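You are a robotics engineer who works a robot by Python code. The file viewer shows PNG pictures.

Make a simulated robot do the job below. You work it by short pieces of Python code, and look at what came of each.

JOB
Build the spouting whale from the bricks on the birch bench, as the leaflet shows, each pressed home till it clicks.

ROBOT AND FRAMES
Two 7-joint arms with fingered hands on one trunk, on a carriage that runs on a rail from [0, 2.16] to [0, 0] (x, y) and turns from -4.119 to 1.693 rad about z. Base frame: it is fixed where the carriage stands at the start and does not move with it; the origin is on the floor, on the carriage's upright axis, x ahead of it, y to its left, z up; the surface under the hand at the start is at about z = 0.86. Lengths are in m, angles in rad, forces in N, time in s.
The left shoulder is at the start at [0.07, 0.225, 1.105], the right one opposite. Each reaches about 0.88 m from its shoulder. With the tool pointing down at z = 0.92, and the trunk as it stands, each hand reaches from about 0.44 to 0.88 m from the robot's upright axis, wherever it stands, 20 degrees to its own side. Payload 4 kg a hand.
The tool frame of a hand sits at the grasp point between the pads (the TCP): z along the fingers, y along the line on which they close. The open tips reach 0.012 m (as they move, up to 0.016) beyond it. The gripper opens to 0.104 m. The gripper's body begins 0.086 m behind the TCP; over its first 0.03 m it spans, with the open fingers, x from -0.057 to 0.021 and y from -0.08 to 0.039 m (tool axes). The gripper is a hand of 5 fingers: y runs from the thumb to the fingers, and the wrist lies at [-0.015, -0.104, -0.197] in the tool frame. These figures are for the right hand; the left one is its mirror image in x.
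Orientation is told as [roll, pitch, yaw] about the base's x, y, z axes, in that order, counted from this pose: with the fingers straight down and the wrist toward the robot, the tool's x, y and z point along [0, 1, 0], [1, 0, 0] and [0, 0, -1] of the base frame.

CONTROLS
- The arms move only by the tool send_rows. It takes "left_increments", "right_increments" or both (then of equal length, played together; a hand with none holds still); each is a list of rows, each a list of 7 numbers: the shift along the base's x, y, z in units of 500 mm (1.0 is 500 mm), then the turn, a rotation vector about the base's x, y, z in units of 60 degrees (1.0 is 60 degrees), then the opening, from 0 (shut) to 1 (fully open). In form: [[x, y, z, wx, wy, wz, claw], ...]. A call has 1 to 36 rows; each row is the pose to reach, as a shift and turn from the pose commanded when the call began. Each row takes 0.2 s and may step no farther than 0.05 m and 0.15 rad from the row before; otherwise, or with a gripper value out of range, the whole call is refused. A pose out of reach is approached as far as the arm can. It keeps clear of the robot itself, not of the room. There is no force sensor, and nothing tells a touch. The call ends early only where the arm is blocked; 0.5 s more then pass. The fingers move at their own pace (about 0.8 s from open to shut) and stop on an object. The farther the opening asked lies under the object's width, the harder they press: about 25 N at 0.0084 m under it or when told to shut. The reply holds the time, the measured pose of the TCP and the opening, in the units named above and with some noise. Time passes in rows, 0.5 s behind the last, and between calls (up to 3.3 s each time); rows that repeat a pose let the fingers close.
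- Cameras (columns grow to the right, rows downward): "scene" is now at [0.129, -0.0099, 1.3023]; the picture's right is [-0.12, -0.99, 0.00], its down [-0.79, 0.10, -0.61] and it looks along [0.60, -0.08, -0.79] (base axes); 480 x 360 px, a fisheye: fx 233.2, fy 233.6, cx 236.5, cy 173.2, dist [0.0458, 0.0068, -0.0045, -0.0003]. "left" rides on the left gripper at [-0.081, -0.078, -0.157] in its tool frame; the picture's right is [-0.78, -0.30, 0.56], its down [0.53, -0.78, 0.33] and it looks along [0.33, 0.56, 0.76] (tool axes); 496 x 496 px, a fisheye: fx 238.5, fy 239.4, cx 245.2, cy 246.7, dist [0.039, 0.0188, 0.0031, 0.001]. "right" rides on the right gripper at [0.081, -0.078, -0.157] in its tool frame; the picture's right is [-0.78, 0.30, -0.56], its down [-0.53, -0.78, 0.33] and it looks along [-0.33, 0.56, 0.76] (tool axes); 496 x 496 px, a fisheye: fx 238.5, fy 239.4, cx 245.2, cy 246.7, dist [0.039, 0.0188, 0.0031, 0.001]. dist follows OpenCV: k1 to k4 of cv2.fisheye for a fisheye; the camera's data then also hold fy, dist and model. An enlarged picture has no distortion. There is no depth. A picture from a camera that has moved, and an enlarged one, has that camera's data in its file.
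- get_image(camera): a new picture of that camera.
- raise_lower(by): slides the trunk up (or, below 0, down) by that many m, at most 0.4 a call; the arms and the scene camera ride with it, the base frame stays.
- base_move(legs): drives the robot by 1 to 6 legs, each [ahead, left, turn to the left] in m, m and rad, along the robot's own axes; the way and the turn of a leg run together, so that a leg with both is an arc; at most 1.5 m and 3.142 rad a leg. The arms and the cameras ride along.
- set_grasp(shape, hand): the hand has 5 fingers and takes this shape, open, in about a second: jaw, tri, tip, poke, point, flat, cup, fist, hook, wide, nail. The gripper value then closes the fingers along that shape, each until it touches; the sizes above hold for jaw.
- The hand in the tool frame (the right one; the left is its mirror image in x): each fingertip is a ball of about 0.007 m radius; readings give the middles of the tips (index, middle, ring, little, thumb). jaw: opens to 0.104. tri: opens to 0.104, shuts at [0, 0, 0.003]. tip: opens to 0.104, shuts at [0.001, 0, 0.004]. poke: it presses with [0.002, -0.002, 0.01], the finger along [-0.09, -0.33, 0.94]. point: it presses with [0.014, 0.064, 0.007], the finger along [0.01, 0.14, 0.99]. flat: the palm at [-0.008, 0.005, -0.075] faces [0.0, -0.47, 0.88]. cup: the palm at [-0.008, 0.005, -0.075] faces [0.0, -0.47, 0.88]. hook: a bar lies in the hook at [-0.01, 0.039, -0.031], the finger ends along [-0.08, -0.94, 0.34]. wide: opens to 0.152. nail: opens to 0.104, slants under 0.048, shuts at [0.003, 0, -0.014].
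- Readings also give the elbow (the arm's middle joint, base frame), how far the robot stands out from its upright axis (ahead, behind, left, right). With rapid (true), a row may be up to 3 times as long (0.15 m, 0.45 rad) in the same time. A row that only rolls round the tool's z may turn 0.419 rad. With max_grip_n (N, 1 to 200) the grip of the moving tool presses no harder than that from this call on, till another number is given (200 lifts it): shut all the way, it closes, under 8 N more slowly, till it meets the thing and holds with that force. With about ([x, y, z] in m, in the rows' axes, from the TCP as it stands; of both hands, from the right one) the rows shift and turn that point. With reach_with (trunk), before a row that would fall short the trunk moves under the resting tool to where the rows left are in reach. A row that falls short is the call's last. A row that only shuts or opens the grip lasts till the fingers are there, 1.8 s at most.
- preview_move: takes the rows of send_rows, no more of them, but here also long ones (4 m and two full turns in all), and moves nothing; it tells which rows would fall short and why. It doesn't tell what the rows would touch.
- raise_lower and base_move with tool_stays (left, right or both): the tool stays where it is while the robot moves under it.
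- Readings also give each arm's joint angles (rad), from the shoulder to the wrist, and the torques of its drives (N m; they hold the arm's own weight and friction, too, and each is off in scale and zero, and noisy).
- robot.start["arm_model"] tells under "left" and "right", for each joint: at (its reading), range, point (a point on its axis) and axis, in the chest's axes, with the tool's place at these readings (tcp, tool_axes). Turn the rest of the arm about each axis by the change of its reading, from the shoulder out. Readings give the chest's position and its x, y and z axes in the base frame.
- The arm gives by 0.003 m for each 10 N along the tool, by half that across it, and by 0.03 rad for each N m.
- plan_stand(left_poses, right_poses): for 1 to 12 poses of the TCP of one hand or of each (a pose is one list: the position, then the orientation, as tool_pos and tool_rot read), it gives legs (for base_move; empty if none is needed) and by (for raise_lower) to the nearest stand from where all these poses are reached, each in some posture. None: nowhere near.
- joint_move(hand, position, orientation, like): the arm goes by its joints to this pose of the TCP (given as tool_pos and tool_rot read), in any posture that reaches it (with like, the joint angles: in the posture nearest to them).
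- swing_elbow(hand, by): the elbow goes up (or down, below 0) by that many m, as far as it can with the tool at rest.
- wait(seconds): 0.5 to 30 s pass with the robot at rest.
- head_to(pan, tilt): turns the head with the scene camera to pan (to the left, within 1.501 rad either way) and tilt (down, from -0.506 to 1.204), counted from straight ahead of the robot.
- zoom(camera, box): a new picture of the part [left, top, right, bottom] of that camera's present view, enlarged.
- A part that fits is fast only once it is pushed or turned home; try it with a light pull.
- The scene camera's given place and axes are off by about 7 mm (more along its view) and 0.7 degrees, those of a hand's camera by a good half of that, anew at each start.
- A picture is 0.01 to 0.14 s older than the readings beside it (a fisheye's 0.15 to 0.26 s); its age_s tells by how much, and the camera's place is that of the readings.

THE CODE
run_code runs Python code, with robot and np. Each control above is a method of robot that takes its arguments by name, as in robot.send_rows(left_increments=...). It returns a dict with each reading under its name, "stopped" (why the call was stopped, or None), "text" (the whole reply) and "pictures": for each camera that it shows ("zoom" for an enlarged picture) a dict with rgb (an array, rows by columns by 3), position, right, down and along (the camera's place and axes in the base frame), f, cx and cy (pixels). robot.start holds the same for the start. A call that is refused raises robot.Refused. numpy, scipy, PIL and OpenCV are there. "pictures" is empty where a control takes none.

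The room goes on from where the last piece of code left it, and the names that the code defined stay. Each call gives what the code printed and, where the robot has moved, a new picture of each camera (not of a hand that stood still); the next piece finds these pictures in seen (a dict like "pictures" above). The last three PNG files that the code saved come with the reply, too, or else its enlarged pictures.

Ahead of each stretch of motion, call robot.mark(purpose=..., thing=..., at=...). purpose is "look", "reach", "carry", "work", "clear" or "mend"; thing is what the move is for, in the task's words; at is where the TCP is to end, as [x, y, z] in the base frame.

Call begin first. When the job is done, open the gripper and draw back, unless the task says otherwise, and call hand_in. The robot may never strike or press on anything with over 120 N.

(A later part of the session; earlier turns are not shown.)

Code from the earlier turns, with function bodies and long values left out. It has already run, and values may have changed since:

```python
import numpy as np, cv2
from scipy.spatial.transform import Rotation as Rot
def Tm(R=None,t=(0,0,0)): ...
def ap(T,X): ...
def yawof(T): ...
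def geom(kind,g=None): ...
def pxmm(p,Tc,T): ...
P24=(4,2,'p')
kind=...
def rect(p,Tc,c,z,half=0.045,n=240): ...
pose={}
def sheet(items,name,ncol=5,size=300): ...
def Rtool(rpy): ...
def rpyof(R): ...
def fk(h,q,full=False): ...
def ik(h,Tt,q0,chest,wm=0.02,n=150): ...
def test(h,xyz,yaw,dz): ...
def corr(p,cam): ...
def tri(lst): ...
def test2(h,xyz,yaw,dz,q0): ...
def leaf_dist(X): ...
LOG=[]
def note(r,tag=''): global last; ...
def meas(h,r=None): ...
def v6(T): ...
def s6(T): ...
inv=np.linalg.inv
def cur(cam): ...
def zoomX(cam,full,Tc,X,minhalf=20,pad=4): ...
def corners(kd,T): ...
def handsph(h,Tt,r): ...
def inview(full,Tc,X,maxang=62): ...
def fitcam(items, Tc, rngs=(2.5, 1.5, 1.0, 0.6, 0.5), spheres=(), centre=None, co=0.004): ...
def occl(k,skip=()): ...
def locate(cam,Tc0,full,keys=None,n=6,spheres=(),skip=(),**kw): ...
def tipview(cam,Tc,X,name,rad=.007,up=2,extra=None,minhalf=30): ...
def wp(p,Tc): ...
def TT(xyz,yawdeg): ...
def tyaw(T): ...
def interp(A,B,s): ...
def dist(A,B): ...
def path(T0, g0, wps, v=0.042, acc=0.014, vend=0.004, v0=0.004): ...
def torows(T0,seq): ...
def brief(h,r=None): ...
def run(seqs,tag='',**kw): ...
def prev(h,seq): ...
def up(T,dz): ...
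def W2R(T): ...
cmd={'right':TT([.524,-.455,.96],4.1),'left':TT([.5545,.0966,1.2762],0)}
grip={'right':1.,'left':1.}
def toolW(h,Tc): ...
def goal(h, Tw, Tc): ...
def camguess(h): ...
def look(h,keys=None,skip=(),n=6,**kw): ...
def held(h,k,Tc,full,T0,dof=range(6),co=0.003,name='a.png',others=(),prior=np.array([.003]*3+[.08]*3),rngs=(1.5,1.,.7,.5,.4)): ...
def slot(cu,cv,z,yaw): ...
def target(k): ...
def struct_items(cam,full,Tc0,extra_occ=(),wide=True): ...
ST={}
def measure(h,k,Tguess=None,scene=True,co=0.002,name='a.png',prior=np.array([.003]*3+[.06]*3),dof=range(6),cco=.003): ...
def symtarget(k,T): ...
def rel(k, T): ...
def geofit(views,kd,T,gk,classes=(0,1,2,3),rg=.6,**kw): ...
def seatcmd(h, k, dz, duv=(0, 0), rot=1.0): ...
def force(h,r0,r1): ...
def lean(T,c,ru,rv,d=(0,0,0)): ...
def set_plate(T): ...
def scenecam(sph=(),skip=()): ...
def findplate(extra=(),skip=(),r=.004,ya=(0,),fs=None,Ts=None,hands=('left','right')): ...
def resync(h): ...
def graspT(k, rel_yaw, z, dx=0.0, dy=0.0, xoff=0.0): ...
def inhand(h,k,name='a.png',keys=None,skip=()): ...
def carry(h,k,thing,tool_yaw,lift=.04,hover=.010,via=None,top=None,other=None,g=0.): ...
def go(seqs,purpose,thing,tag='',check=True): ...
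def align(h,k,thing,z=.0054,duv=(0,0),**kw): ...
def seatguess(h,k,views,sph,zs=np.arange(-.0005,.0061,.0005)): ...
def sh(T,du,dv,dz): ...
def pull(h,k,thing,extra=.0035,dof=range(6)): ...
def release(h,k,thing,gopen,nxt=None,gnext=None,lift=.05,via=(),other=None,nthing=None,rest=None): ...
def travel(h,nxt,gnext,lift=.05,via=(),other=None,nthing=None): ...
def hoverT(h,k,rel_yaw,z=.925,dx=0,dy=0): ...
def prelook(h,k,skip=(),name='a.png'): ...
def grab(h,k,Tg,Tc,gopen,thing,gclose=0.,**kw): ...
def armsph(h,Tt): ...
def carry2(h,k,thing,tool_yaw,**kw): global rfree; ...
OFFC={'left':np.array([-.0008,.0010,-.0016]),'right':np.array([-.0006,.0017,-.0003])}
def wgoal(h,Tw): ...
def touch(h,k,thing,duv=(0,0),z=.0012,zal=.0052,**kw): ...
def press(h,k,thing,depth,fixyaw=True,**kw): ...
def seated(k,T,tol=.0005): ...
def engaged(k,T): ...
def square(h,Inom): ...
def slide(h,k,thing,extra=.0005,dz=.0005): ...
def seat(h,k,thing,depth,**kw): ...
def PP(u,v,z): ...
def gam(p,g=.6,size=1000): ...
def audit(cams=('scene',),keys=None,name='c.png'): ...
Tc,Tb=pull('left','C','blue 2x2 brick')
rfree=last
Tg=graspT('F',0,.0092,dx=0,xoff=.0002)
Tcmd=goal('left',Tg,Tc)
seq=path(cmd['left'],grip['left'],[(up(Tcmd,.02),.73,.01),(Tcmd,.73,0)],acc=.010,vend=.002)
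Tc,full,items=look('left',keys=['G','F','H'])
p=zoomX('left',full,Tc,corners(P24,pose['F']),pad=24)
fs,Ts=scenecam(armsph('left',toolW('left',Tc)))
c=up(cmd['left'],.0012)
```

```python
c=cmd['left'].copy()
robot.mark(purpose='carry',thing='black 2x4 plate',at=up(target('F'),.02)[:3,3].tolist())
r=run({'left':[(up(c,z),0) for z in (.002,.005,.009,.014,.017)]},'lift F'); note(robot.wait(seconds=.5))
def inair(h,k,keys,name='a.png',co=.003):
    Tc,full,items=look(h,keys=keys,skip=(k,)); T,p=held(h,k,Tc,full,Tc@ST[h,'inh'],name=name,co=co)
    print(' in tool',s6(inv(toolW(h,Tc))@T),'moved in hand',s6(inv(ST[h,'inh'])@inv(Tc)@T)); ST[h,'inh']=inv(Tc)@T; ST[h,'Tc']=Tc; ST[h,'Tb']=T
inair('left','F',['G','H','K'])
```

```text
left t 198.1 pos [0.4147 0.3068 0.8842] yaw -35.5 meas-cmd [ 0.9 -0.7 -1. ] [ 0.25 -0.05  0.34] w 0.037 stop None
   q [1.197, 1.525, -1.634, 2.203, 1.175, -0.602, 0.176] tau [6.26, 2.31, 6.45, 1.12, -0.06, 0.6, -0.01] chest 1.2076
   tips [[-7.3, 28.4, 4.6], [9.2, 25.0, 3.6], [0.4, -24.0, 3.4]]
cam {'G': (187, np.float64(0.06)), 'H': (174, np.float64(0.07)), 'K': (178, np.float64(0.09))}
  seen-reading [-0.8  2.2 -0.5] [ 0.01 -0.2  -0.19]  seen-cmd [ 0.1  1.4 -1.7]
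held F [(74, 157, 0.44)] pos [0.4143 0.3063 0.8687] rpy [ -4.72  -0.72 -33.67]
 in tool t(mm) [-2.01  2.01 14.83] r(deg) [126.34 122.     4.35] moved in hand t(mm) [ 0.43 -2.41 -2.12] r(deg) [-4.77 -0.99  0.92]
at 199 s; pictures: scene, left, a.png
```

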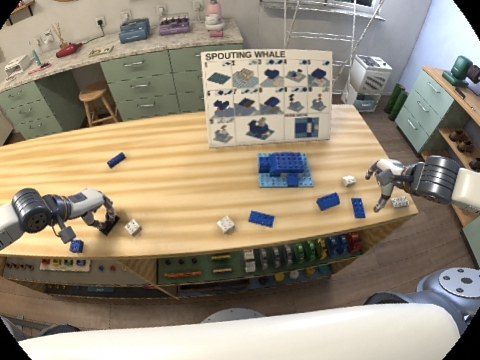

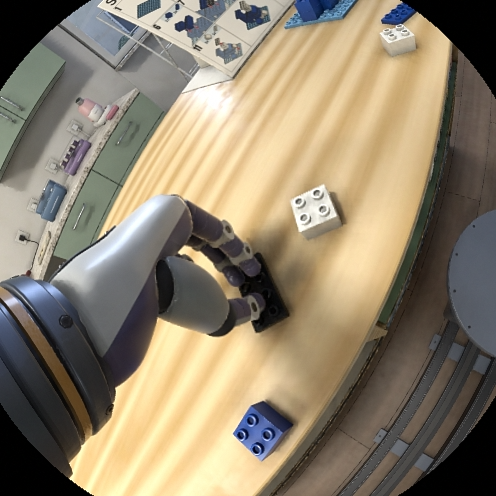

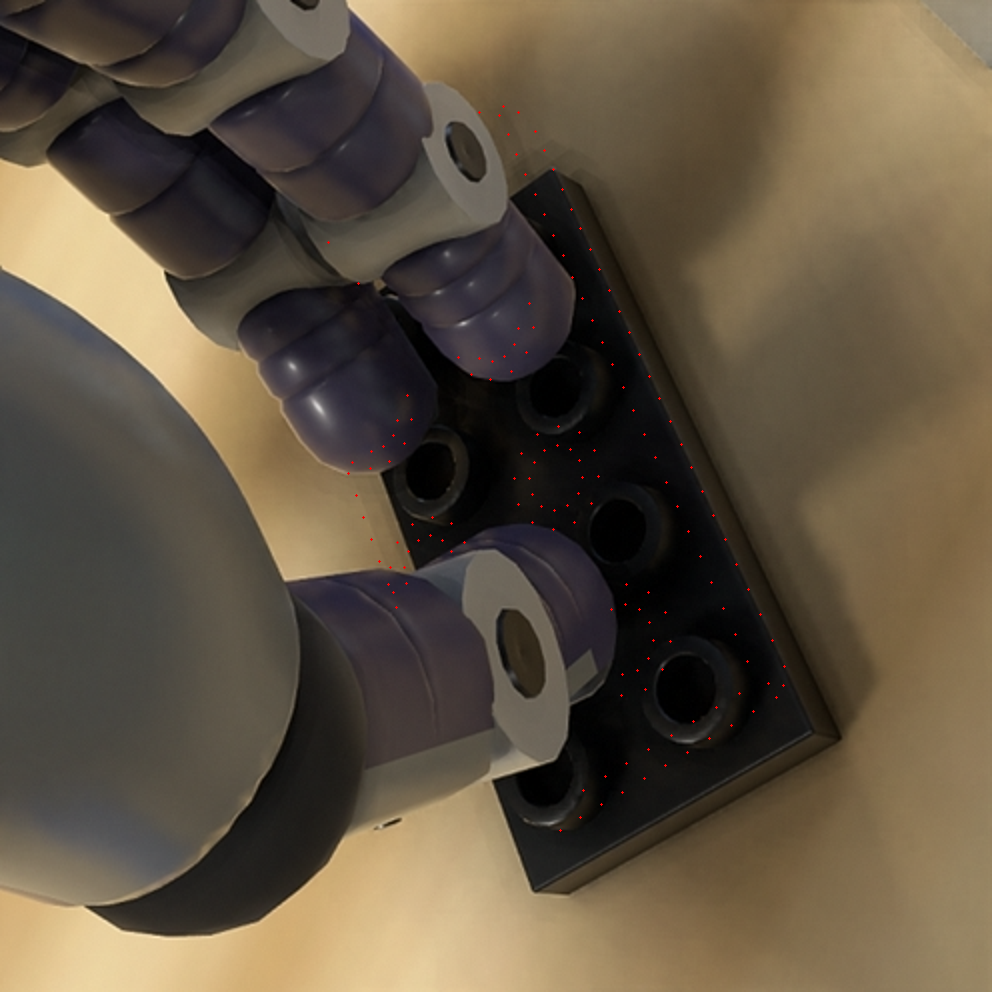

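```python
import inspect
from PIL import Image
for c in ['left','scene']:
    r=robot.get_image(camera=c); Image.fromarray(r['pictures'][c]['rgb']).resize((992,992) if c=='left' else (960,720)).save(c+'.png')
print(last['text'])
print(geom(kind['F']),geom(kind['S']),kind)
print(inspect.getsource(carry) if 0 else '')
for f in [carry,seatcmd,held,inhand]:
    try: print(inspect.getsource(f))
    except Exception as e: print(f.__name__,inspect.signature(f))
```

```text
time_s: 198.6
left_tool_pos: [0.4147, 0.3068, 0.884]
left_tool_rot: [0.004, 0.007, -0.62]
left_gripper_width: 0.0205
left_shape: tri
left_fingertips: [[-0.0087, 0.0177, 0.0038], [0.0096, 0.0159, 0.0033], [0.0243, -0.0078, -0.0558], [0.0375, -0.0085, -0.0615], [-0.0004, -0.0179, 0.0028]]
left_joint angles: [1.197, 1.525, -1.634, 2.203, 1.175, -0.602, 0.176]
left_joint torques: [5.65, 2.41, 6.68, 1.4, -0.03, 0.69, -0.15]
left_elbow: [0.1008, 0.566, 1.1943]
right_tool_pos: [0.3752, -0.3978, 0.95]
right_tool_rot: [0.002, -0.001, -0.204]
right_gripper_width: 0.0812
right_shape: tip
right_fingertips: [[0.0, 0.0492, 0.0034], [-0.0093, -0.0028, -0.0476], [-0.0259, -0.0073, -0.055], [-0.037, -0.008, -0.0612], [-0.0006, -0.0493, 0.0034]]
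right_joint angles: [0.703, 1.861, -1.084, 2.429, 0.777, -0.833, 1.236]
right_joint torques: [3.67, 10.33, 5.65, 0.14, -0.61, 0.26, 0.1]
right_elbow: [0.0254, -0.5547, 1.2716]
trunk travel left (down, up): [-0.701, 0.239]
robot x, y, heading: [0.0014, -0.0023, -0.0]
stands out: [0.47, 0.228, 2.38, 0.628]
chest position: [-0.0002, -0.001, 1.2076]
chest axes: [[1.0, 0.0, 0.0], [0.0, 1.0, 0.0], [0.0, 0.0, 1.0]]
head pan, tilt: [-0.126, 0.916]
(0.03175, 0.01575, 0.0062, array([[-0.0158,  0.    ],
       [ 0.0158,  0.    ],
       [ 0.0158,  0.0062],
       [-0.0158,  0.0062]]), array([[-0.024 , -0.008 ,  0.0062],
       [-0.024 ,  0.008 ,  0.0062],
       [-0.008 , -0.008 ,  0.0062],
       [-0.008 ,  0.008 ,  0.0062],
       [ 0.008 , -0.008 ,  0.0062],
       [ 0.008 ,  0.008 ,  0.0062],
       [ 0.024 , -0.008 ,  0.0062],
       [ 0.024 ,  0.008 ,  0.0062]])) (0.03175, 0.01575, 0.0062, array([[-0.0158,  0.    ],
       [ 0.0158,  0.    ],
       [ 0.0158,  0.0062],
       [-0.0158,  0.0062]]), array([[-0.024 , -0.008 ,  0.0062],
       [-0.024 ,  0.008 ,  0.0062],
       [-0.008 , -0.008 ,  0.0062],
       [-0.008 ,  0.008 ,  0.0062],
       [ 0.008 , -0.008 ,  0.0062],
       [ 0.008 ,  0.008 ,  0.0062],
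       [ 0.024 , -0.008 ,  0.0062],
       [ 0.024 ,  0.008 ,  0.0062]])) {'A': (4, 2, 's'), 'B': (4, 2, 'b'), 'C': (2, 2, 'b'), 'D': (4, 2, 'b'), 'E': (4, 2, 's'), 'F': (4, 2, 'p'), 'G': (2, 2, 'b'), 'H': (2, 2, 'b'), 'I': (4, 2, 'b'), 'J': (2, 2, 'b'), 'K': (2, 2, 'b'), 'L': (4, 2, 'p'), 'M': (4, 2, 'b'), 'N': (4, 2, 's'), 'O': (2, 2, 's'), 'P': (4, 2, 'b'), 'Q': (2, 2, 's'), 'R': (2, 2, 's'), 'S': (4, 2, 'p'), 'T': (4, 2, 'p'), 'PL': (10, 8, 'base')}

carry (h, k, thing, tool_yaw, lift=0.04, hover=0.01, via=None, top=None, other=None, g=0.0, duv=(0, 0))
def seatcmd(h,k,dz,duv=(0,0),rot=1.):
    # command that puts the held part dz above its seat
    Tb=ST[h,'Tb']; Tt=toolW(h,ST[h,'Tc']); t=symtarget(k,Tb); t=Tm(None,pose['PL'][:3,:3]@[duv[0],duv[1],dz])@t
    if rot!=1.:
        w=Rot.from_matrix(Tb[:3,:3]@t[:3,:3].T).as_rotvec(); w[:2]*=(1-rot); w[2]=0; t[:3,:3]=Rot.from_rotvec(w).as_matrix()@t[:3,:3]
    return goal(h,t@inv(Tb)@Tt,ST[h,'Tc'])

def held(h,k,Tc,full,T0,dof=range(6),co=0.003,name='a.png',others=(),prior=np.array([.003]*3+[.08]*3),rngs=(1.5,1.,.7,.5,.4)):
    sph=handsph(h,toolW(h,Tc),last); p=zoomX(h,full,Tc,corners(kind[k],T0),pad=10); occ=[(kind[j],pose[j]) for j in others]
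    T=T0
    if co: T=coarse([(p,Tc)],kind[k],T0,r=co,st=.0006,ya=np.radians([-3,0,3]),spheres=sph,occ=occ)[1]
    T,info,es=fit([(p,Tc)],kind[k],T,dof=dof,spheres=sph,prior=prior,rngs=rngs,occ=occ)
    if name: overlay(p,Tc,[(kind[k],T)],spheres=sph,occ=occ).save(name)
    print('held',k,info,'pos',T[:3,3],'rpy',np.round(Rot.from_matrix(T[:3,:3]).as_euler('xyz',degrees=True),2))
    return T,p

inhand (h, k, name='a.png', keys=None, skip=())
at 199 s; pictures: left.png, scene.png
```

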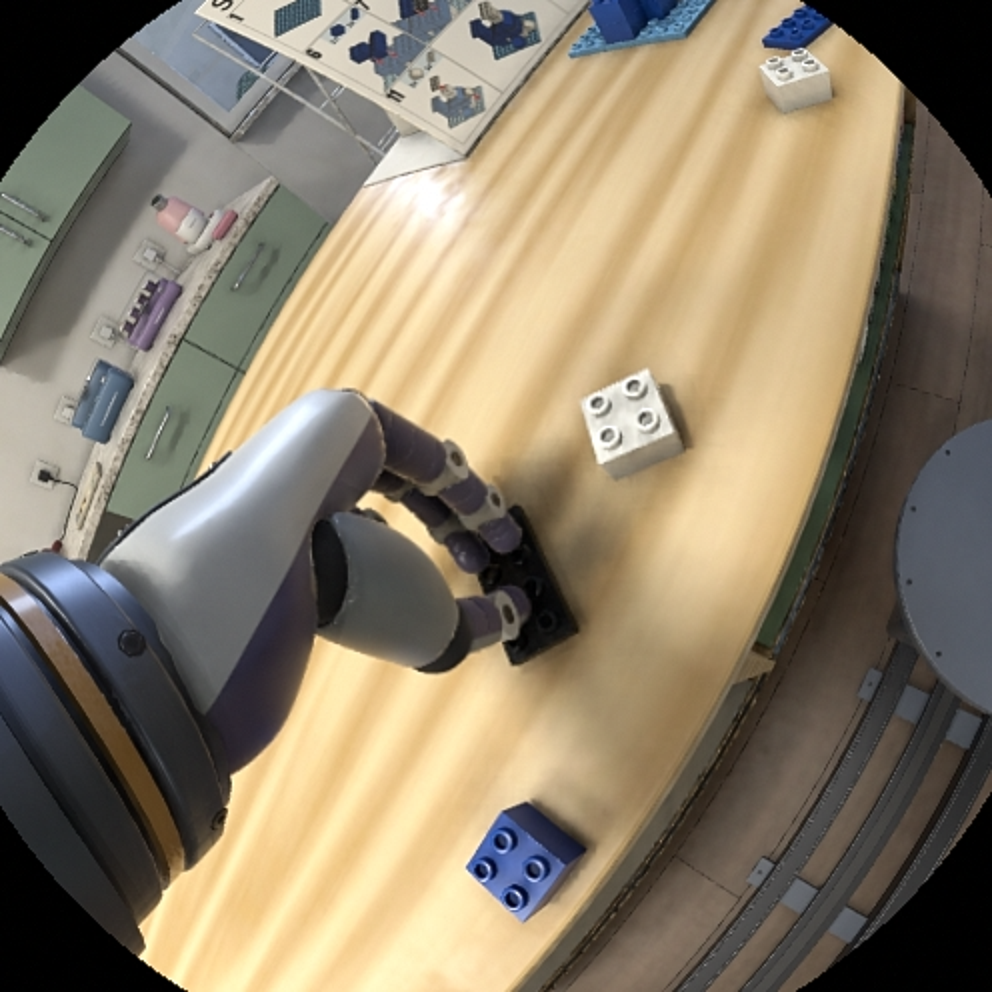

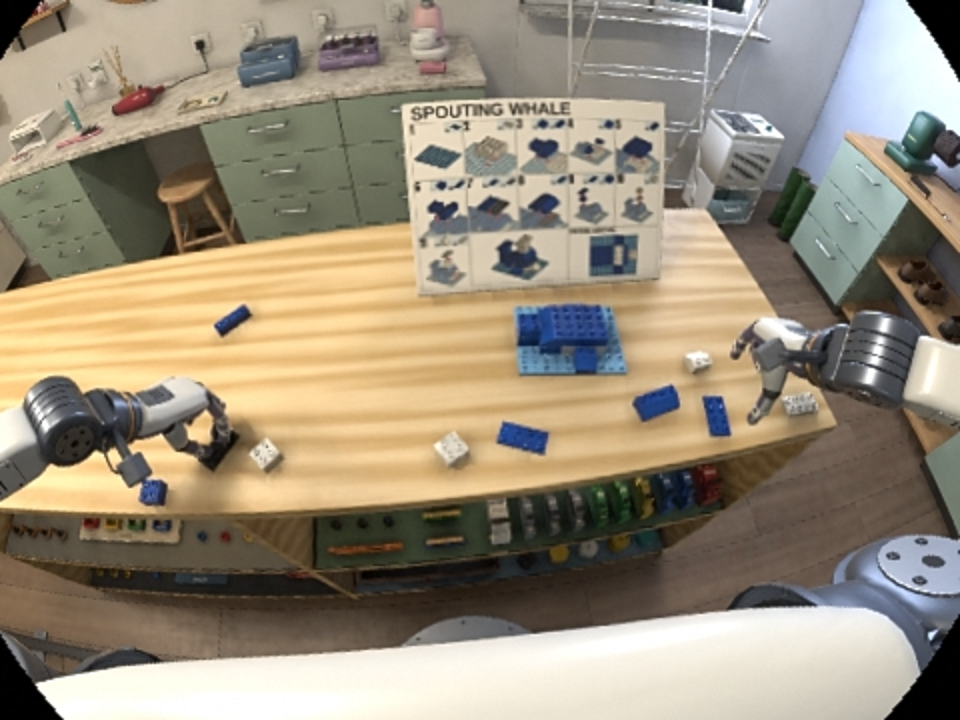

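```python
print(type(LOG[-1]), (LOG[-1].keys() if isinstance(LOG[-1],dict) else [type(x) for x in LOG[-1]]))
for e in LOG[-9:]:
    r=e if isinstance(e,dict) else [x for x in e if isinstance(x,dict)][0]
    print(r['time_s'],r['left_tool_pos'],r['left_tool_rot'],r['left_gripper_width'],r['left_shape'])
    ft=np.array(r['left_fingertips']); print('   ',np.round(ft[[0,1,4]]*1000,1).tolist())
print('--- lengthwise grips')
for e in LOG:
    r=e if isinstance(e,dict) else [x for x in e if isinstance(x,dict)][0]
    for h in ['left','right']:
        try:
            ft=np.array(r[h+'_fingertips'])
            print(h[0],r['time_s'],r[h+'_shape'],r[h+'_gripper_width'],np.round(ft[[0,1,4]]*1000,1).tolist()) if (r['time_s']>150 and r[h+'_gripper_width']<.085) else None
        except Exception as ex: pass
```

```text
<class 'tuple'> [<class 'str'>, <class 'dict'>]
186.9 [0.5509, -0.1511, 0.9033] [-0.027, -0.034, -0.082] 0.024 tri
    [[-7.8, 16.5, 4.6], [9.3, 18.1, 2.6], [-0.5, -22.9, 2.0]]
188.0 [0.549, -0.1485, 0.9065] [-0.02, -0.023, -0.088] 0.0224 tri
    [[-7.8, 16.5, 4.6], [9.3, 18.1, 2.6], [-0.5, -22.9, 2.0]]
189.7 [0.5492, -0.1483, 0.9029] [-0.02, -0.023, -0.09] 0.0488 tri
    [[-9.3, 31.0, 2.9], [8.6, 31.1, 3.6], [0.5, -32.4, 2.6]]
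193.4 [0.4151, 0.3075, 0.9179] [0.0, -0.005, -0.621] 0.0774 tri
    [[-8.8, 47.5, 4.3], [7.8, 47.0, 4.5], [0.1, -48.2, 2.9]]
193.9 [0.4154, 0.3075, 0.9183] [0.0, -0.005, -0.621] 0.0774 tri
    [[-8.8, 47.5, 4.3], [7.8, 47.0, 4.5], [0.1, -48.2, 2.9]]
195.6 [0.4145, 0.3061, 0.8713] [0.006, -0.007, -0.624] 0.0753 tri
    [[-9.6, 44.7, 3.9], [9.0, 44.1, 3.7], [0.6, -46.0, 3.1]]
196.5 [0.4146, 0.3055, 0.8725] [0.004, 0.002, -0.621] 0.0601 tri
    [[-7.9, 39.2, 4.5], [8.7, 38.7, 3.0], [0.2, -35.3, 2.4]]
198.1 [0.4147, 0.3068, 0.8842] [0.004, 0.007, -0.62] 0.037 tri
    [[-7.3, 28.4, 4.6], [9.2, 25.0, 3.6], [0.4, -24.0, 3.4]]
198.6 [0.4147, 0.3068, 0.884] [0.004, 0.007, -0.62] 0.0205 tri
    [[-8.7, 17.7, 3.8], [9.6, 15.9, 3.3], [-0.4, -17.9, 2.8]]
--- lengthwise grips
l 150.7 tri 0.0787 [[-8.4, 47.0, 4.8], [8.9, 46.3, 4.4], [0.1, -47.9, 3.3]]
r 150.7 tip 0.0812 [[0.0, 49.2, 3.4], [-9.3, -2.8, -47.6], [-0.6, -49.3, 3.4]]
l 153.9 tri 0.0792 [[-8.4, 47.0, 4.8], [8.9, 46.3, 4.4], [0.1, -47.9, 3.3]]
r 153.9 tip 0.0812 [[0.0, 49.2, 3.4], [-9.3, -2.8, -47.6], [-0.6, -49.3, 3.4]]
l 154.4 tri 0.0792 [[-8.4, 47.0, 4.8], [8.9, 46.3, 4.4], [0.1, -47.9, 3.3]]
r 154.4 tip 0.0812 [[0.0, 49.2, 3.4], [-9.3, -2.8, -47.6], [-0.6, -49.3, 3.4]]
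l 157.4 tri 0.0533 [[-8.1, 37.3, 4.3], [9.5, 36.1, 3.6], [0.2, -36.2, 2.4]]
r 157.4 tip 0.0812 [[0.0, 49.2, 3.4], [-9.3, -2.8, -47.6], [-0.6, -49.3, 3.4]]
l 160.4 tri 0.0525 [[-8.1, 37.3, 4.3], [9.5, 36.1, 3.6], [0.2, -36.2, 2.4]]
r 160.4 tip 0.0812 [[0.0, 49.2, 3.4], [-9.3, -2.8, -47.6], [-0.6, -49.3, 3.4]]
l 160.9 tri 0.0527 [[-9.1, 36.6, 4.3], [9.5, 36.1, 3.6], [1.0, -36.1, 2.9]]
r 160.9 tip 0.0812 [[0.0, 49.2, 3.4], [-9.3, -2.8, -47.6], [-0.6, -49.3, 3.4]]
l 162.0 tri 0.0526 [[-9.1, 36.6, 4.3], [9.5, 36.1, 3.6], [1.0, -36.1, 2.9]]
r 162.0 tip 0.0812 [[0.0, 49.2, 3.4], [-9.3, -2.8, -47.6], [-0.6, -49.3, 3.4]]
l 162.5 tri 0.0526 [[-9.1, 36.6, 4.3], [9.5, 36.1, 3.6], [1.0, -36.1, 2.9]]
r 162.5 tip 0.0812 [[0.0, 49.2, 3.4], [-9.3, -2.8, -47.6], [-0.6, -49.3, 3.4]]
l 164.2 tri 0.0505 [[-8.6, 35.2, 4.5], [9.5, 34.6, 2.9], [2.2, -33.4, 3.4]]
r 164.2 tip 0.0812 [[0.0, 49.2, 3.4], [-9.3, -2.8, -47.6], [-0.6, -49.3, 3.4]]
l 165.9 tri 0.077 [[-9.9, 45.8, 3.2], [9.2, 46.2, 4.2], [-0.5, -47.2, 3.0]]
r 165.9 tip 0.0812 [[0.0, 49.2, 3.4], [-9.3, -2.8, -47.6], [-0.6, -49.3, 3.4]]
l 166.9 tri 0.0768 [[-9.9, 45.8, 3.2], [9.2, 46.2, 4.2], [-0.5, -47.2, 3.0]]
r 166.9 tip 0.0812 [[0.0, 49.2, 3.4], [-9.3, -2.8, -47.6], [-0.6, -49.3, 3.4]]
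l 167.4 tri 0.0768 [[-9.9, 45.8, 3.2], [9.2, 46.2, 4.2], [-0.5, -47.2, 3.0]]
r 167.4 tip 0.0812 [[0.0, 49.2, 3.4], [-9.3, -2.8, -47.6], [-0.6, -49.3, 3.4]]
l 168.7 tri 0.059 [[-9.0, 37.3, 4.3], [8.5, 36.7, 4.0], [0.3, -37.2, 2.7]]
r 168.7 tip 0.0812 [[0.0, 49.2, 3.4], [-9.3, -2.8, -47.6], [-0.6, -49.3, 3.4]]
l 169.9 tri 0.0533 [[-9.3, 36.0, 4.1], [8.4, 35.7, 3.4], [1.2, -36.1, 3.8]]
r 169.9 tip 0.0812 [[0.0, 49.2, 3.4], [-9.3, -2.8, -47.6], [-0.6, -49.3, 3.4]]
l 171.0 tri 0.0527 [[-9.3, 36.0, 3.6], [8.1, 35.6, 2.7], [-0.6, -36.7, 3.4]]
r 171.0 tip 0.0812 [[0.0, 49.2, 3.4], [-9.3, -2.8, -47.6], [-0.6, -49.3, 3.4]]
l 172.5 tri 0.0795 [[-9.4, 46.7, 4.1], [9.9, 47.4, 4.3], [0.2, -48.0, 2.3]]
r 172.5 tip 0.0812 [[0.0, 49.2, 3.4], [-9.3, -2.8, -47.6], [-0.6, -49.3, 3.4]]
l 175.8 tri 0.0524 [[-8.8, 33.3, 3.9], [9.1, 33.2, 4.4], [-0.6, -34.4, 3.7]]
r 175.8 tip 0.0812 [[0.0, 49.2, 3.4], [-9.3, -2.8, -47.6], [-0.6, -49.3, 3.4]]
l 176.3 tri 0.0515 [[-8.8, 33.3, 3.9], [9.1, 33.2, 4.4], [0.3, -33.5, 2.9]]
r 176.3 tip 0.0812 [[0.0, 49.2, 3.4], [-9.3, -2.8, -47.6], [-0.6, -49.3, 3.4]]
l 178.8 tri 0.0261 [[-8.8, 17.7, 4.2], [8.8, 18.7, 3.6], [0.1, -23.0, 3.0]]
r 178.8 tip 0.0812 [[0.0, 49.2, 3.4], [-9.3, -2.8, -47.6], [-0.6, -49.3, 3.4]]
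l 182.0 tri 0.0215 [[-8.8, 17.7, 4.2], [8.2, 18.2, 3.8], [-0.2, -22.1, 3.5]]
r 182.0 tip 0.0812 [[0.0, 49.2, 3.4], [-9.3, -2.8, -47.6], [-0.6, -49.3, 3.4]]
l 182.5 tri 0.0215 [[-8.8, 17.7, 4.2], [8.2, 18.2, 3.8], [-0.2, -22.1, 3.5]]
r 182.5 tip 0.0812 [[0.0, 49.2, 3.4], [-9.3, -2.8, -47.6], [-0.6, -49.3, 3.4]]
l 183.6 tri 0.0208 [[-8.8, 17.7, 4.2], [8.4, 18.1, 4.5], [-0.9, -22.4, 2.8]]
r 183.6 tip 0.0812 [[0.0, 49.2, 3.4], [-9.3, -2.8, -47.6], [-0.6, -49.3, 3.4]]
l 184.1 tri 0.0208 [[-8.8, 17.7, 4.2], [8.4, 18.1, 4.5], [-0.9, -22.4, 2.8]]
r 184.1 tip 0.0812 [[0.0, 49.2, 3.4], [-9.3, -2.8, -47.6], [-0.6, -49.3, 3.4]]
l 185.0 tri 0.0209 [[-8.8, 17.7, 4.2], [8.4, 18.1, 4.5], [-0.9, -22.4, 2.8]]
r 185.0 tip 0.0812 [[0.0, 49.2, 3.4], [-9.3, -2.8, -47.6], [-0.6, -49.3, 3.4]]
l 185.5 tri 0.0209 [[-8.8, 17.7, 4.2], [8.4, 18.1, 4.5], [-0.9, -22.4, 2.8]]
r 185.5 tip 0.0812 [[0.0, 49.2, 3.4], [-9.3, -2.8, -47.6], [-0.6, -49.3, 3.4]]
l 186.9 tri 0.024 [[-7.8, 16.5, 4.6], [9.3, 18.1, 2.6], [-0.5, -22.9, 2.0]]
r 186.9 tip 0.0812 [[0.0, 49.2, 3.4], [-9.3, -2.8, -47.6], [-0.6, -49.3, 3.4]]
l 188.0 tri 0.0224 [[-7.8, 16.5, 4.6], [9.3, 18.1, 2.6], [-0.5, -22.9, 2.0]]
r 188.0 tip 0.0812 [[0.0, 49.2, 3.4], [-9.3, -2.8, -47.6], [-0.6, -49.3, 3.4]]
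l 189.7 tri 0.0488 [[-9.3, 31.0, 2.9], [8.6, 31.1, 3.6], [0.5, -32.4, 2.6]]
r 189.7 tip 0.0812 [[0.0, 49.2, 3.4], [-9.3, -2.8, -47.6], [-0.6, -49.3, 3.4]]
l 193.4 tri 0.0774 [[-8.8, 47.5, 4.3], [7.8, 47.0, 4.5], [0.1, -48.2, 2.9]]
r 193.4 tip 0.0812 [[0.0, 49.2, 3.4], [-9.3, -2.8, -47.6], [-0.6, -49.3, 3.4]]
l 193.9 tri 0.0774 [[-8.8, 47.5, 4.3], [7.8, 47.0, 4.5], [0.1, -48.2, 2.9]]
r 193.9 tip 0.0812 [[0.0, 49.2, 3.4], [-9.3, -2.8, -47.6], [-0.6, -49.3, 3.4]]
l 195.6 tri 0.0753 [[-9.6, 44.7, 3.9], [9.0, 44.1, 3.7], [0.6, -46.0, 3.1]]
r 195.6 tip 0.0812 [[0.0, 49.2, 3.4], [-9.3, -2.8, -47.6], [-0.6, -49.3, 3.4]]
l 196.5 tri 0.0601 [[-7.9, 39.2, 4.5], [8.7, 38.7, 3.0], [0.2, -35.3, 2.4]]
r 196.5 tip 0.0812 [[0.0, 49.2, 3.4], [-9.3, -2.8, -47.6], [-0.6, -49.3, 3.4]]
l 198.1 tri 0.037 [[-7.3, 28.4, 4.6], [9.2, 25.0, 3.6], [0.4, -24.0, 3.4]]
r 198.1 tip 0.0812 [[0.0, 49.2, 3.4], [-9.3, -2.8, -47.6], [-0.6, -49.3, 3.4]]
l 198.6 tri 0.0205 [[-8.7, 17.7, 3.8], [9.6, 15.9, 3.3], [-0.4, -17.9, 2.8]]
r 198.6 tip 0.0812 [[0.0, 49.2, 3.4], [-9.3, -2.8, -47.6], [-0.6, -49.3, 3.4]]
at 199 s; pictures: none, as the robot has not moved
```

```python
z=robot.zoom(camera='scene',box=[350,155,410,215]); Image.fromarray(z['pictures']['zoom']['rgb']).resize((900,900)).save('a.png')
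z=robot.zoom(camera='left',box=[205,235,305,335]); Image.fromarray(z['pictures']['zoom']['rgb']).resize((900,900)).save('b.png')
z=robot.get_image(camera='right'); Image.fromarray(z['pictures']['right']['rgb']).resize((992,992)).save('c.png')
```

```text
at 199 s; pictures: a.png, b.png, c.png
```

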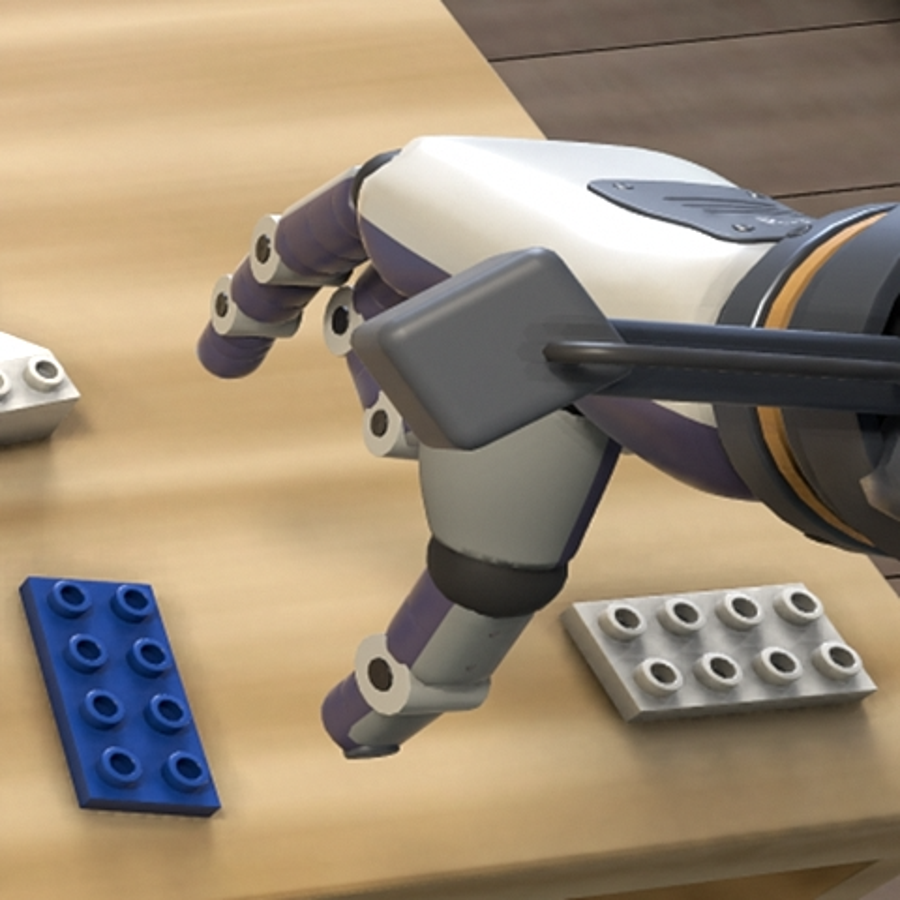

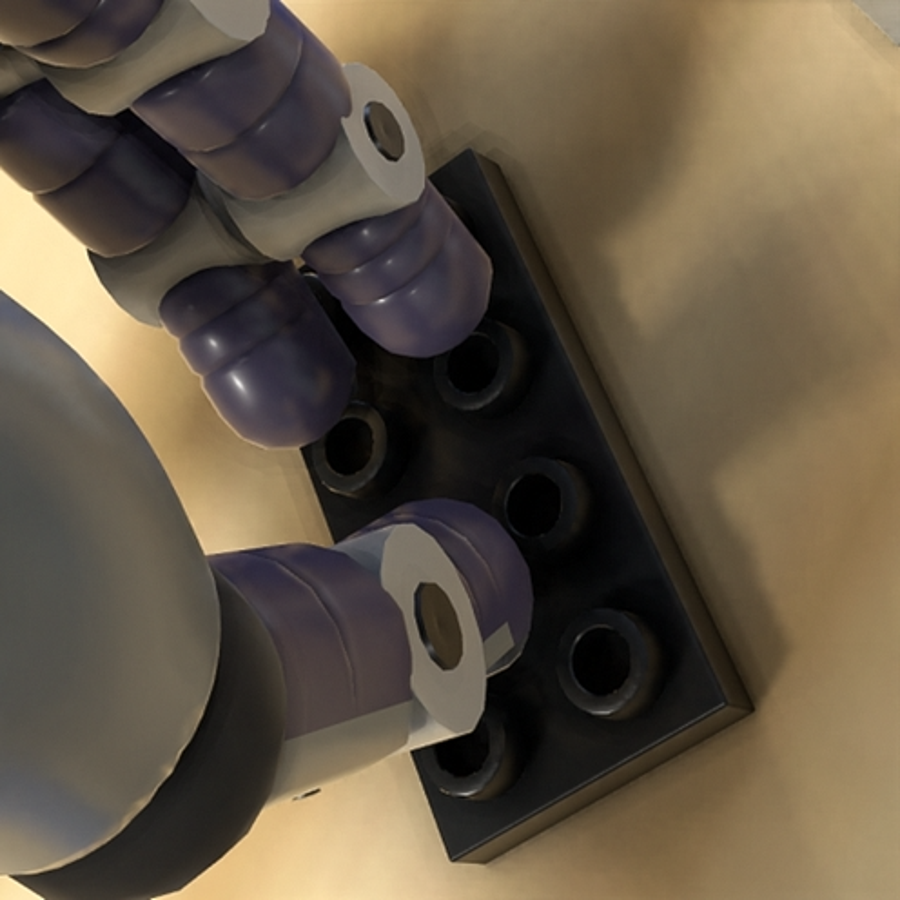

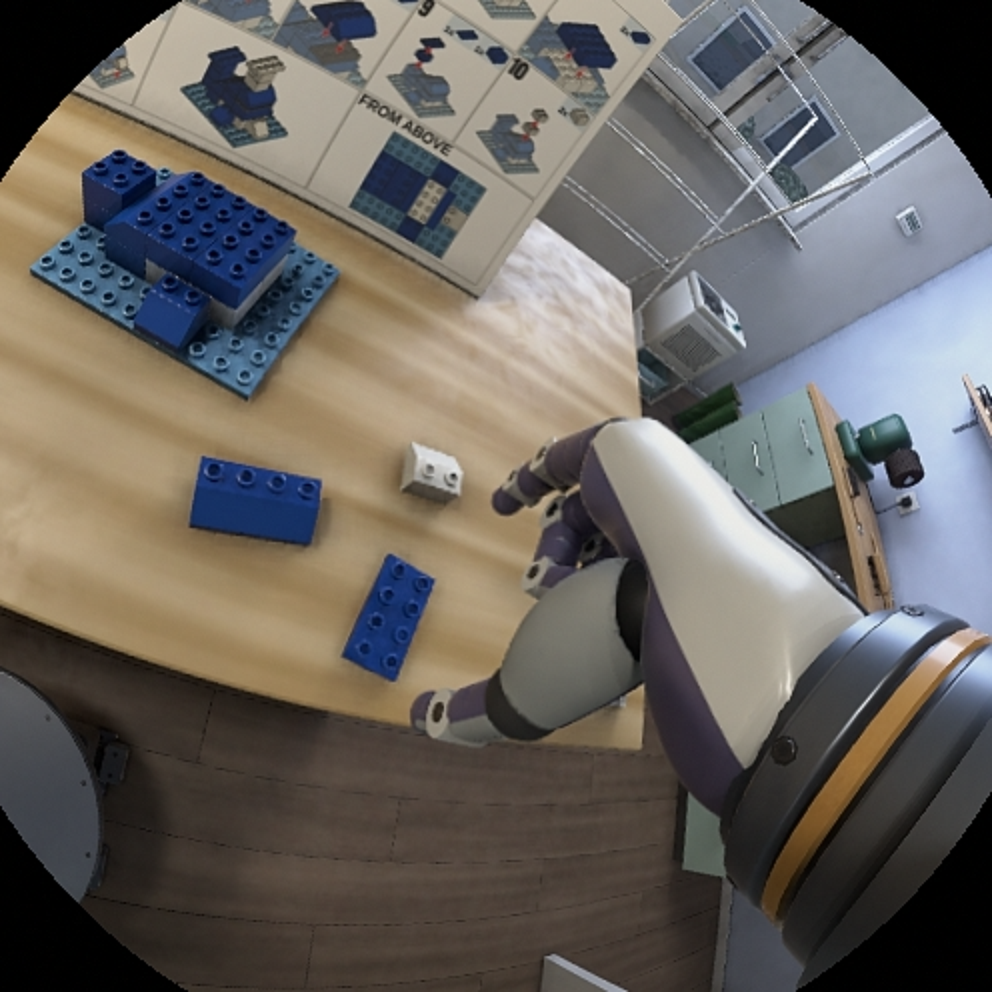

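```python
Tc=prelook('left','F')
print(pose['F'][:3,3],np.degrees(yawof(pose['F'])))
def rows(h,seq):
    c=cmd[h]; out=[]
    for T,g in seq:
        out.append([*((T[:3,3]-c[:3,3])/.5),*(Rot.from_matrix(T[:3,:3]@c[:3,:3].T).as_rotvec()/np.radians(60)),float(g)])
    return [[float(x) for x in r] for r in out]
def pv(h,Ts):
    r=robot.preview_move(**{h+'_increments':rows(h,[(T,.4) for T in Ts])}); print(r['text']); return r
fy=np.degrees(yawof(pose['F'])); t=target('F')[:3,3]
r=pv('left',[TT([*pose['F'][:2,3],.92],fy-90),TT([*pose['F'][:2,3],.865],fy-90),TT([*pose['F'][:2,3],.93],fy-90),TT([t[0],t[1],.94],-96.6),TT([t[0],t[1],.905],-96.6)])
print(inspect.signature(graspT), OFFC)
```

```text
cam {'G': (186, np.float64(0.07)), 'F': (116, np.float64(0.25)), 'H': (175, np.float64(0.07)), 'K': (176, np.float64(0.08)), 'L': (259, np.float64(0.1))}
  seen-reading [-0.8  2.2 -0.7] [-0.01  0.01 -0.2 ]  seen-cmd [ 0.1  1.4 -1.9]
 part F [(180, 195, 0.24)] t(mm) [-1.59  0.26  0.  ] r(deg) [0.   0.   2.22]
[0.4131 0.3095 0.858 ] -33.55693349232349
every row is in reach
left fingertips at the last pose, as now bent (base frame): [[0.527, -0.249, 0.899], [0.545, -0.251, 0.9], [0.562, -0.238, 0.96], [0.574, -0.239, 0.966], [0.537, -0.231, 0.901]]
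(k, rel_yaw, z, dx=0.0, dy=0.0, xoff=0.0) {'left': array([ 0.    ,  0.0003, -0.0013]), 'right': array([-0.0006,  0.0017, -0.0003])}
at 199 s; pictures: scene, a.png
```

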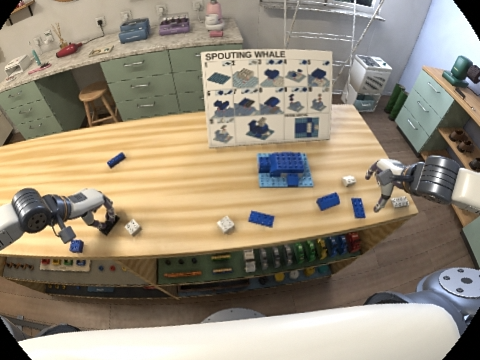

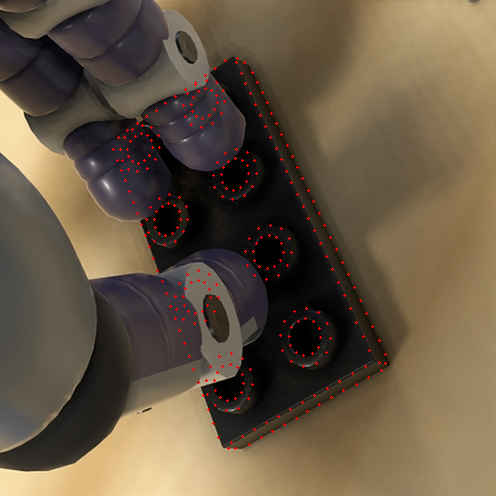

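```python
h='left'; k='F'
Th=hoverT(h,k,-90,z=.905)
robot.mark(purpose='mend',thing='black plate',at=Th[:3,3].tolist())
seq=path(cmd[h],grip[h],[(up(cmd[h],.012),.2,.008),(Th,.4,0)],vend=.002)
print(len(seq))
r=run({h:seq},'turn for nail',max_grip_n=5)
r=note(robot.set_grasp(shape='nail',hand=h)); grip[h]=1.
print(r['left_fingertips'],r['left_gripper_width'])
Tc=prelook(h,k)
```

```text
15
left t 202.7 pos [0.4129 0.3081 0.9068] yaw -123.4 meas-cmd [-0.2 -1.1  0.5] [-0.06 -0.1   0.14] w 0.0398 stop None
   q [1.347, 1.201, -1.592, 1.742, 2.105, -1.419, -1.724] tau [11.19, 0.25, 7.3, 0.04, 0.84, -0.2, -0.03] chest 1.2051
   tips [[-9.9, 26.4, 4.1], [9.1, 28.0, 4.2], [-0.5, -29.1, 3.3]]
[[-0.0007, 0.0576, 0.0027], [0.0095, -0.0028, -0.0458], [0.0243, -0.0078, -0.0558], [0.0375, -0.0085, -0.0615], [-0.0004, -0.059, 0.0022]] 0.0976
cam {'H': (185, np.float64(0.07)), 'F': (307, np.float64(0.04)), 'G': (82, np.float64(0.08)), 'A': (236, np.float64(0.11)), 'S': (74, np.float64(0.22))}
  seen-reading [ 0.1  0.7 -1.7] [-0.03  0.13 -0.25]  seen-cmd [ 0.1 -0.3 -1.4]
 part F [(307, 309, 0.27)] t(mm) [-0.03  0.02  0.  ] r(deg) [0.   0.   0.01]
at 204 s; pictures: scene, left, a.png
```

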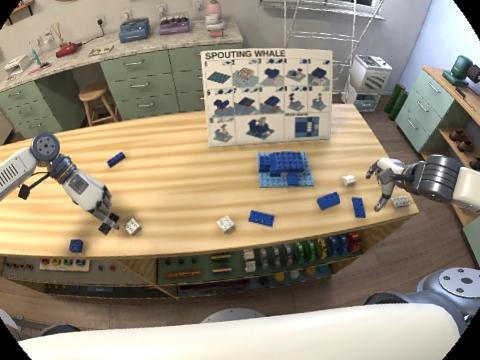

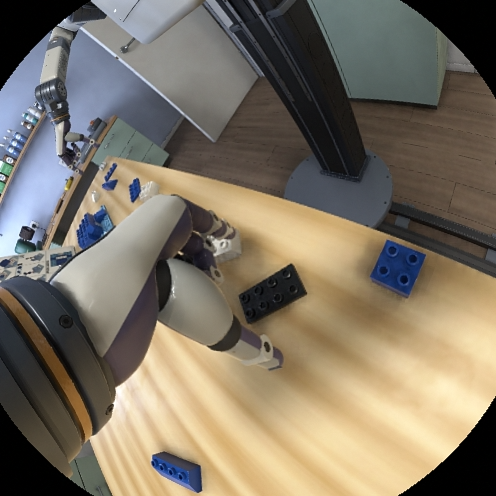

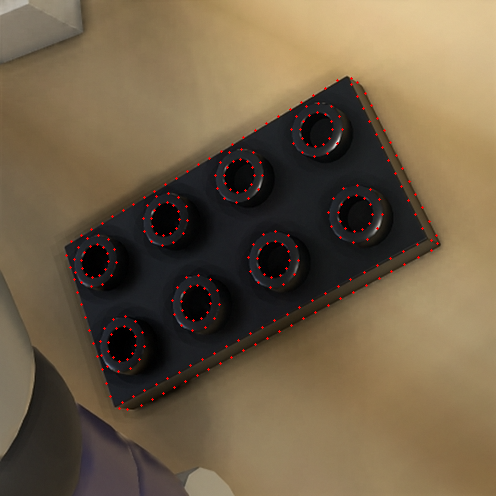

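```python
Tg=graspT(k,-90,.019,xoff=0.)
Tcmd=goal(h,Tg,Tc); print(Tcmd[:3,3],cmd[h][:3,3])
robot.mark(purpose='mend',thing='black plate',at=Tcmd[:3,3].tolist())
c0=cmd[h].copy()
seq=[(interp(c0,Tcmd,s),.40) for s in (.08,.25,.55,.85,1.)]
r=run({h:seq},'nail down'); 
print(r['left_fingertips'],r['left_gripper_width'])
Tc,full,items=look(h,keys=['H','F','A'])
print(toolW(h,Tc)[:3,3], s6(inv(toolW(h,Tc))@pose['F']))
p=zoomX(h,full,Tc,ap(pose['F'],[[-.03,-.035,0],[.03,.035,0],[.03,-.035,.02],[-.03,.035,.02]]),pad=10); Image.fromarray(p['rgb']).resize((900,900)).save('a.png')
```

```text
[0.413  0.3098 0.8784] [0.4131 0.3092 0.9063]
left t 205.9 pos [0.414  0.3082 0.8784] yaw -123.4 meas-cmd [ 1.  -1.6 -0. ] [-0.16 -0.06  0.14] w 0.0471 stop None
   q [1.293, 1.183, -1.602, 1.714, 2.082, -1.374, -1.761] tau [11.09, 1.73, 6.84, 0.79, 0.73, -0.14, 0.06] chest 1.2051
   tips [[-1.3, 29.3, -11.7], [9.6, -3.6, -49.4], [-1.0, -27.6, -14.4]]
[[-0.0013, 0.0293, -0.0117], [0.0096, -0.0036, -0.0494], [0.025, -0.0077, -0.0566], [0.0358, -0.0083, -0.0633], [-0.001, -0.0276, -0.0144]] 0.0471
cam {'H': (188, np.float64(0.05)), 'F': (235, np.float64(0.04)), 'A': (224, np.float64(0.06))}
  seen-reading [-0.1  1.4 -0.7] [-0.08  0.12 -0.19]  seen-cmd [ 0.9 -0.2 -0.7]
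[0.4139 0.3096 0.8777] t(mm) [-0.62  0.44 19.66] r(deg) [-179.87    0.09   -0.1 ]
at 206 s; pictures: scene, left, a.png
```

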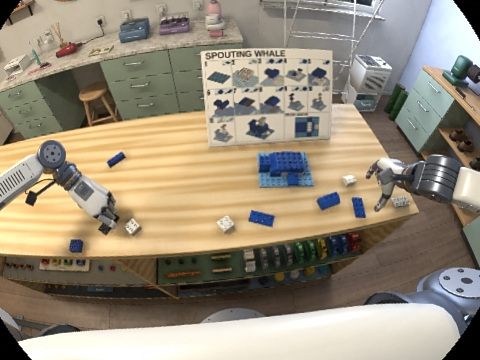

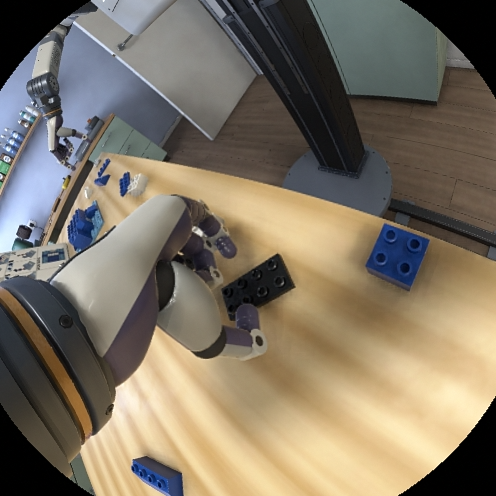

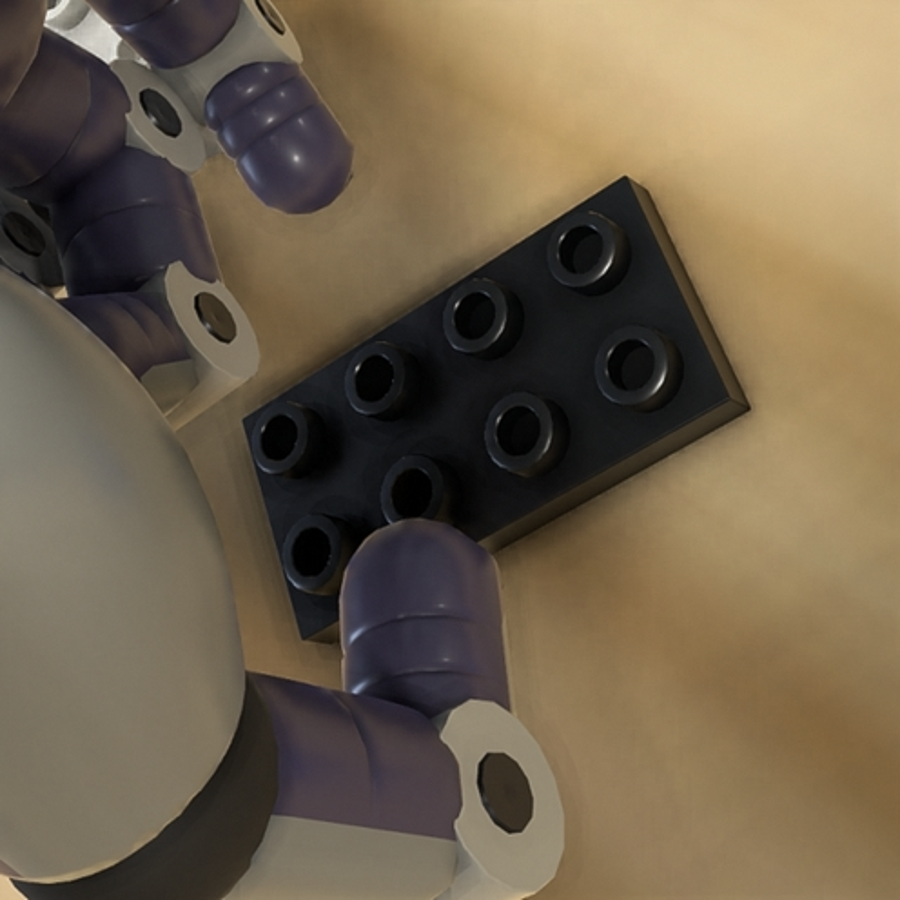

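```python
rfree=last
Tg=graspT(k,-90,-.009,xoff=0.)@Tm(None,[.001,-.0007,0])
Tcmd=goal(h,Tg,Tc); print(Tcmd[:3,3],cmd[h][:3,3])
robot.mark(purpose='mend',thing='black plate',at=Tcmd[:3,3].tolist())
c0=cmd[h].copy()
seq=[(interp(c0,Tcmd,s),.40) for s in (.25,.55,.78,.92,1.,1.)]+[(Tcmd,0.)]
r=run({h:seq},'nail grab',max_grip_n=5); print(force(h,rfree,last))
Tc,full,items=look(h,keys=['H','A','F'])
print(toolW(h,Tc)[:3,3], s6(inv(toolW(h,Tc))@pose['F']))
p=zoomX(h,full,Tc,ap(pose['F'],[[-.03,-.035,0],[.03,.035,0],[.03,-.035,.02],[-.03,.035,.02]]),pad=10); Image.fromarray(p['rgb']).resize((900,900)).save('a.png')
```

```text
[0.4135 0.3098 0.8497] [0.413  0.3098 0.8784]
left t 207.9 pos [0.4139 0.308  0.8524] yaw -123.5 meas-cmd [ 0.4 -1.8  2.7] [-0.1  -0.04 -0.03] w 0.0332 stop None
   q [1.269, 1.157, -1.646, 1.679, 2.072, -1.323, -1.798] tau [8.73, 1.84, 5.19, -0.76, -0.57, 0.12, -0.11] chest 1.2056
   tips [[-2.0, 21.8, -15.3], [8.6, -3.5, -47.2], [-1.1, -24.5, -15.6]]
[-1.4 -2.5  7.2]
cam {'H': (187, np.float64(0.07)), 'A': (196, np.float64(0.1)), 'F': (182, np.float64(0.09))}
  seen-reading [-0.7  0.1 -0.8] [ 0.24  0.02 -0.09]  seen-cmd [-0.3 -1.7  1.9]
[0.4132 0.3081 0.8516] t(mm) [-0.91 -1.22 -6.39] r(deg) [179.64  -0.12  -0.23]
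at 208 s; pictures: scene, left, a.png
```

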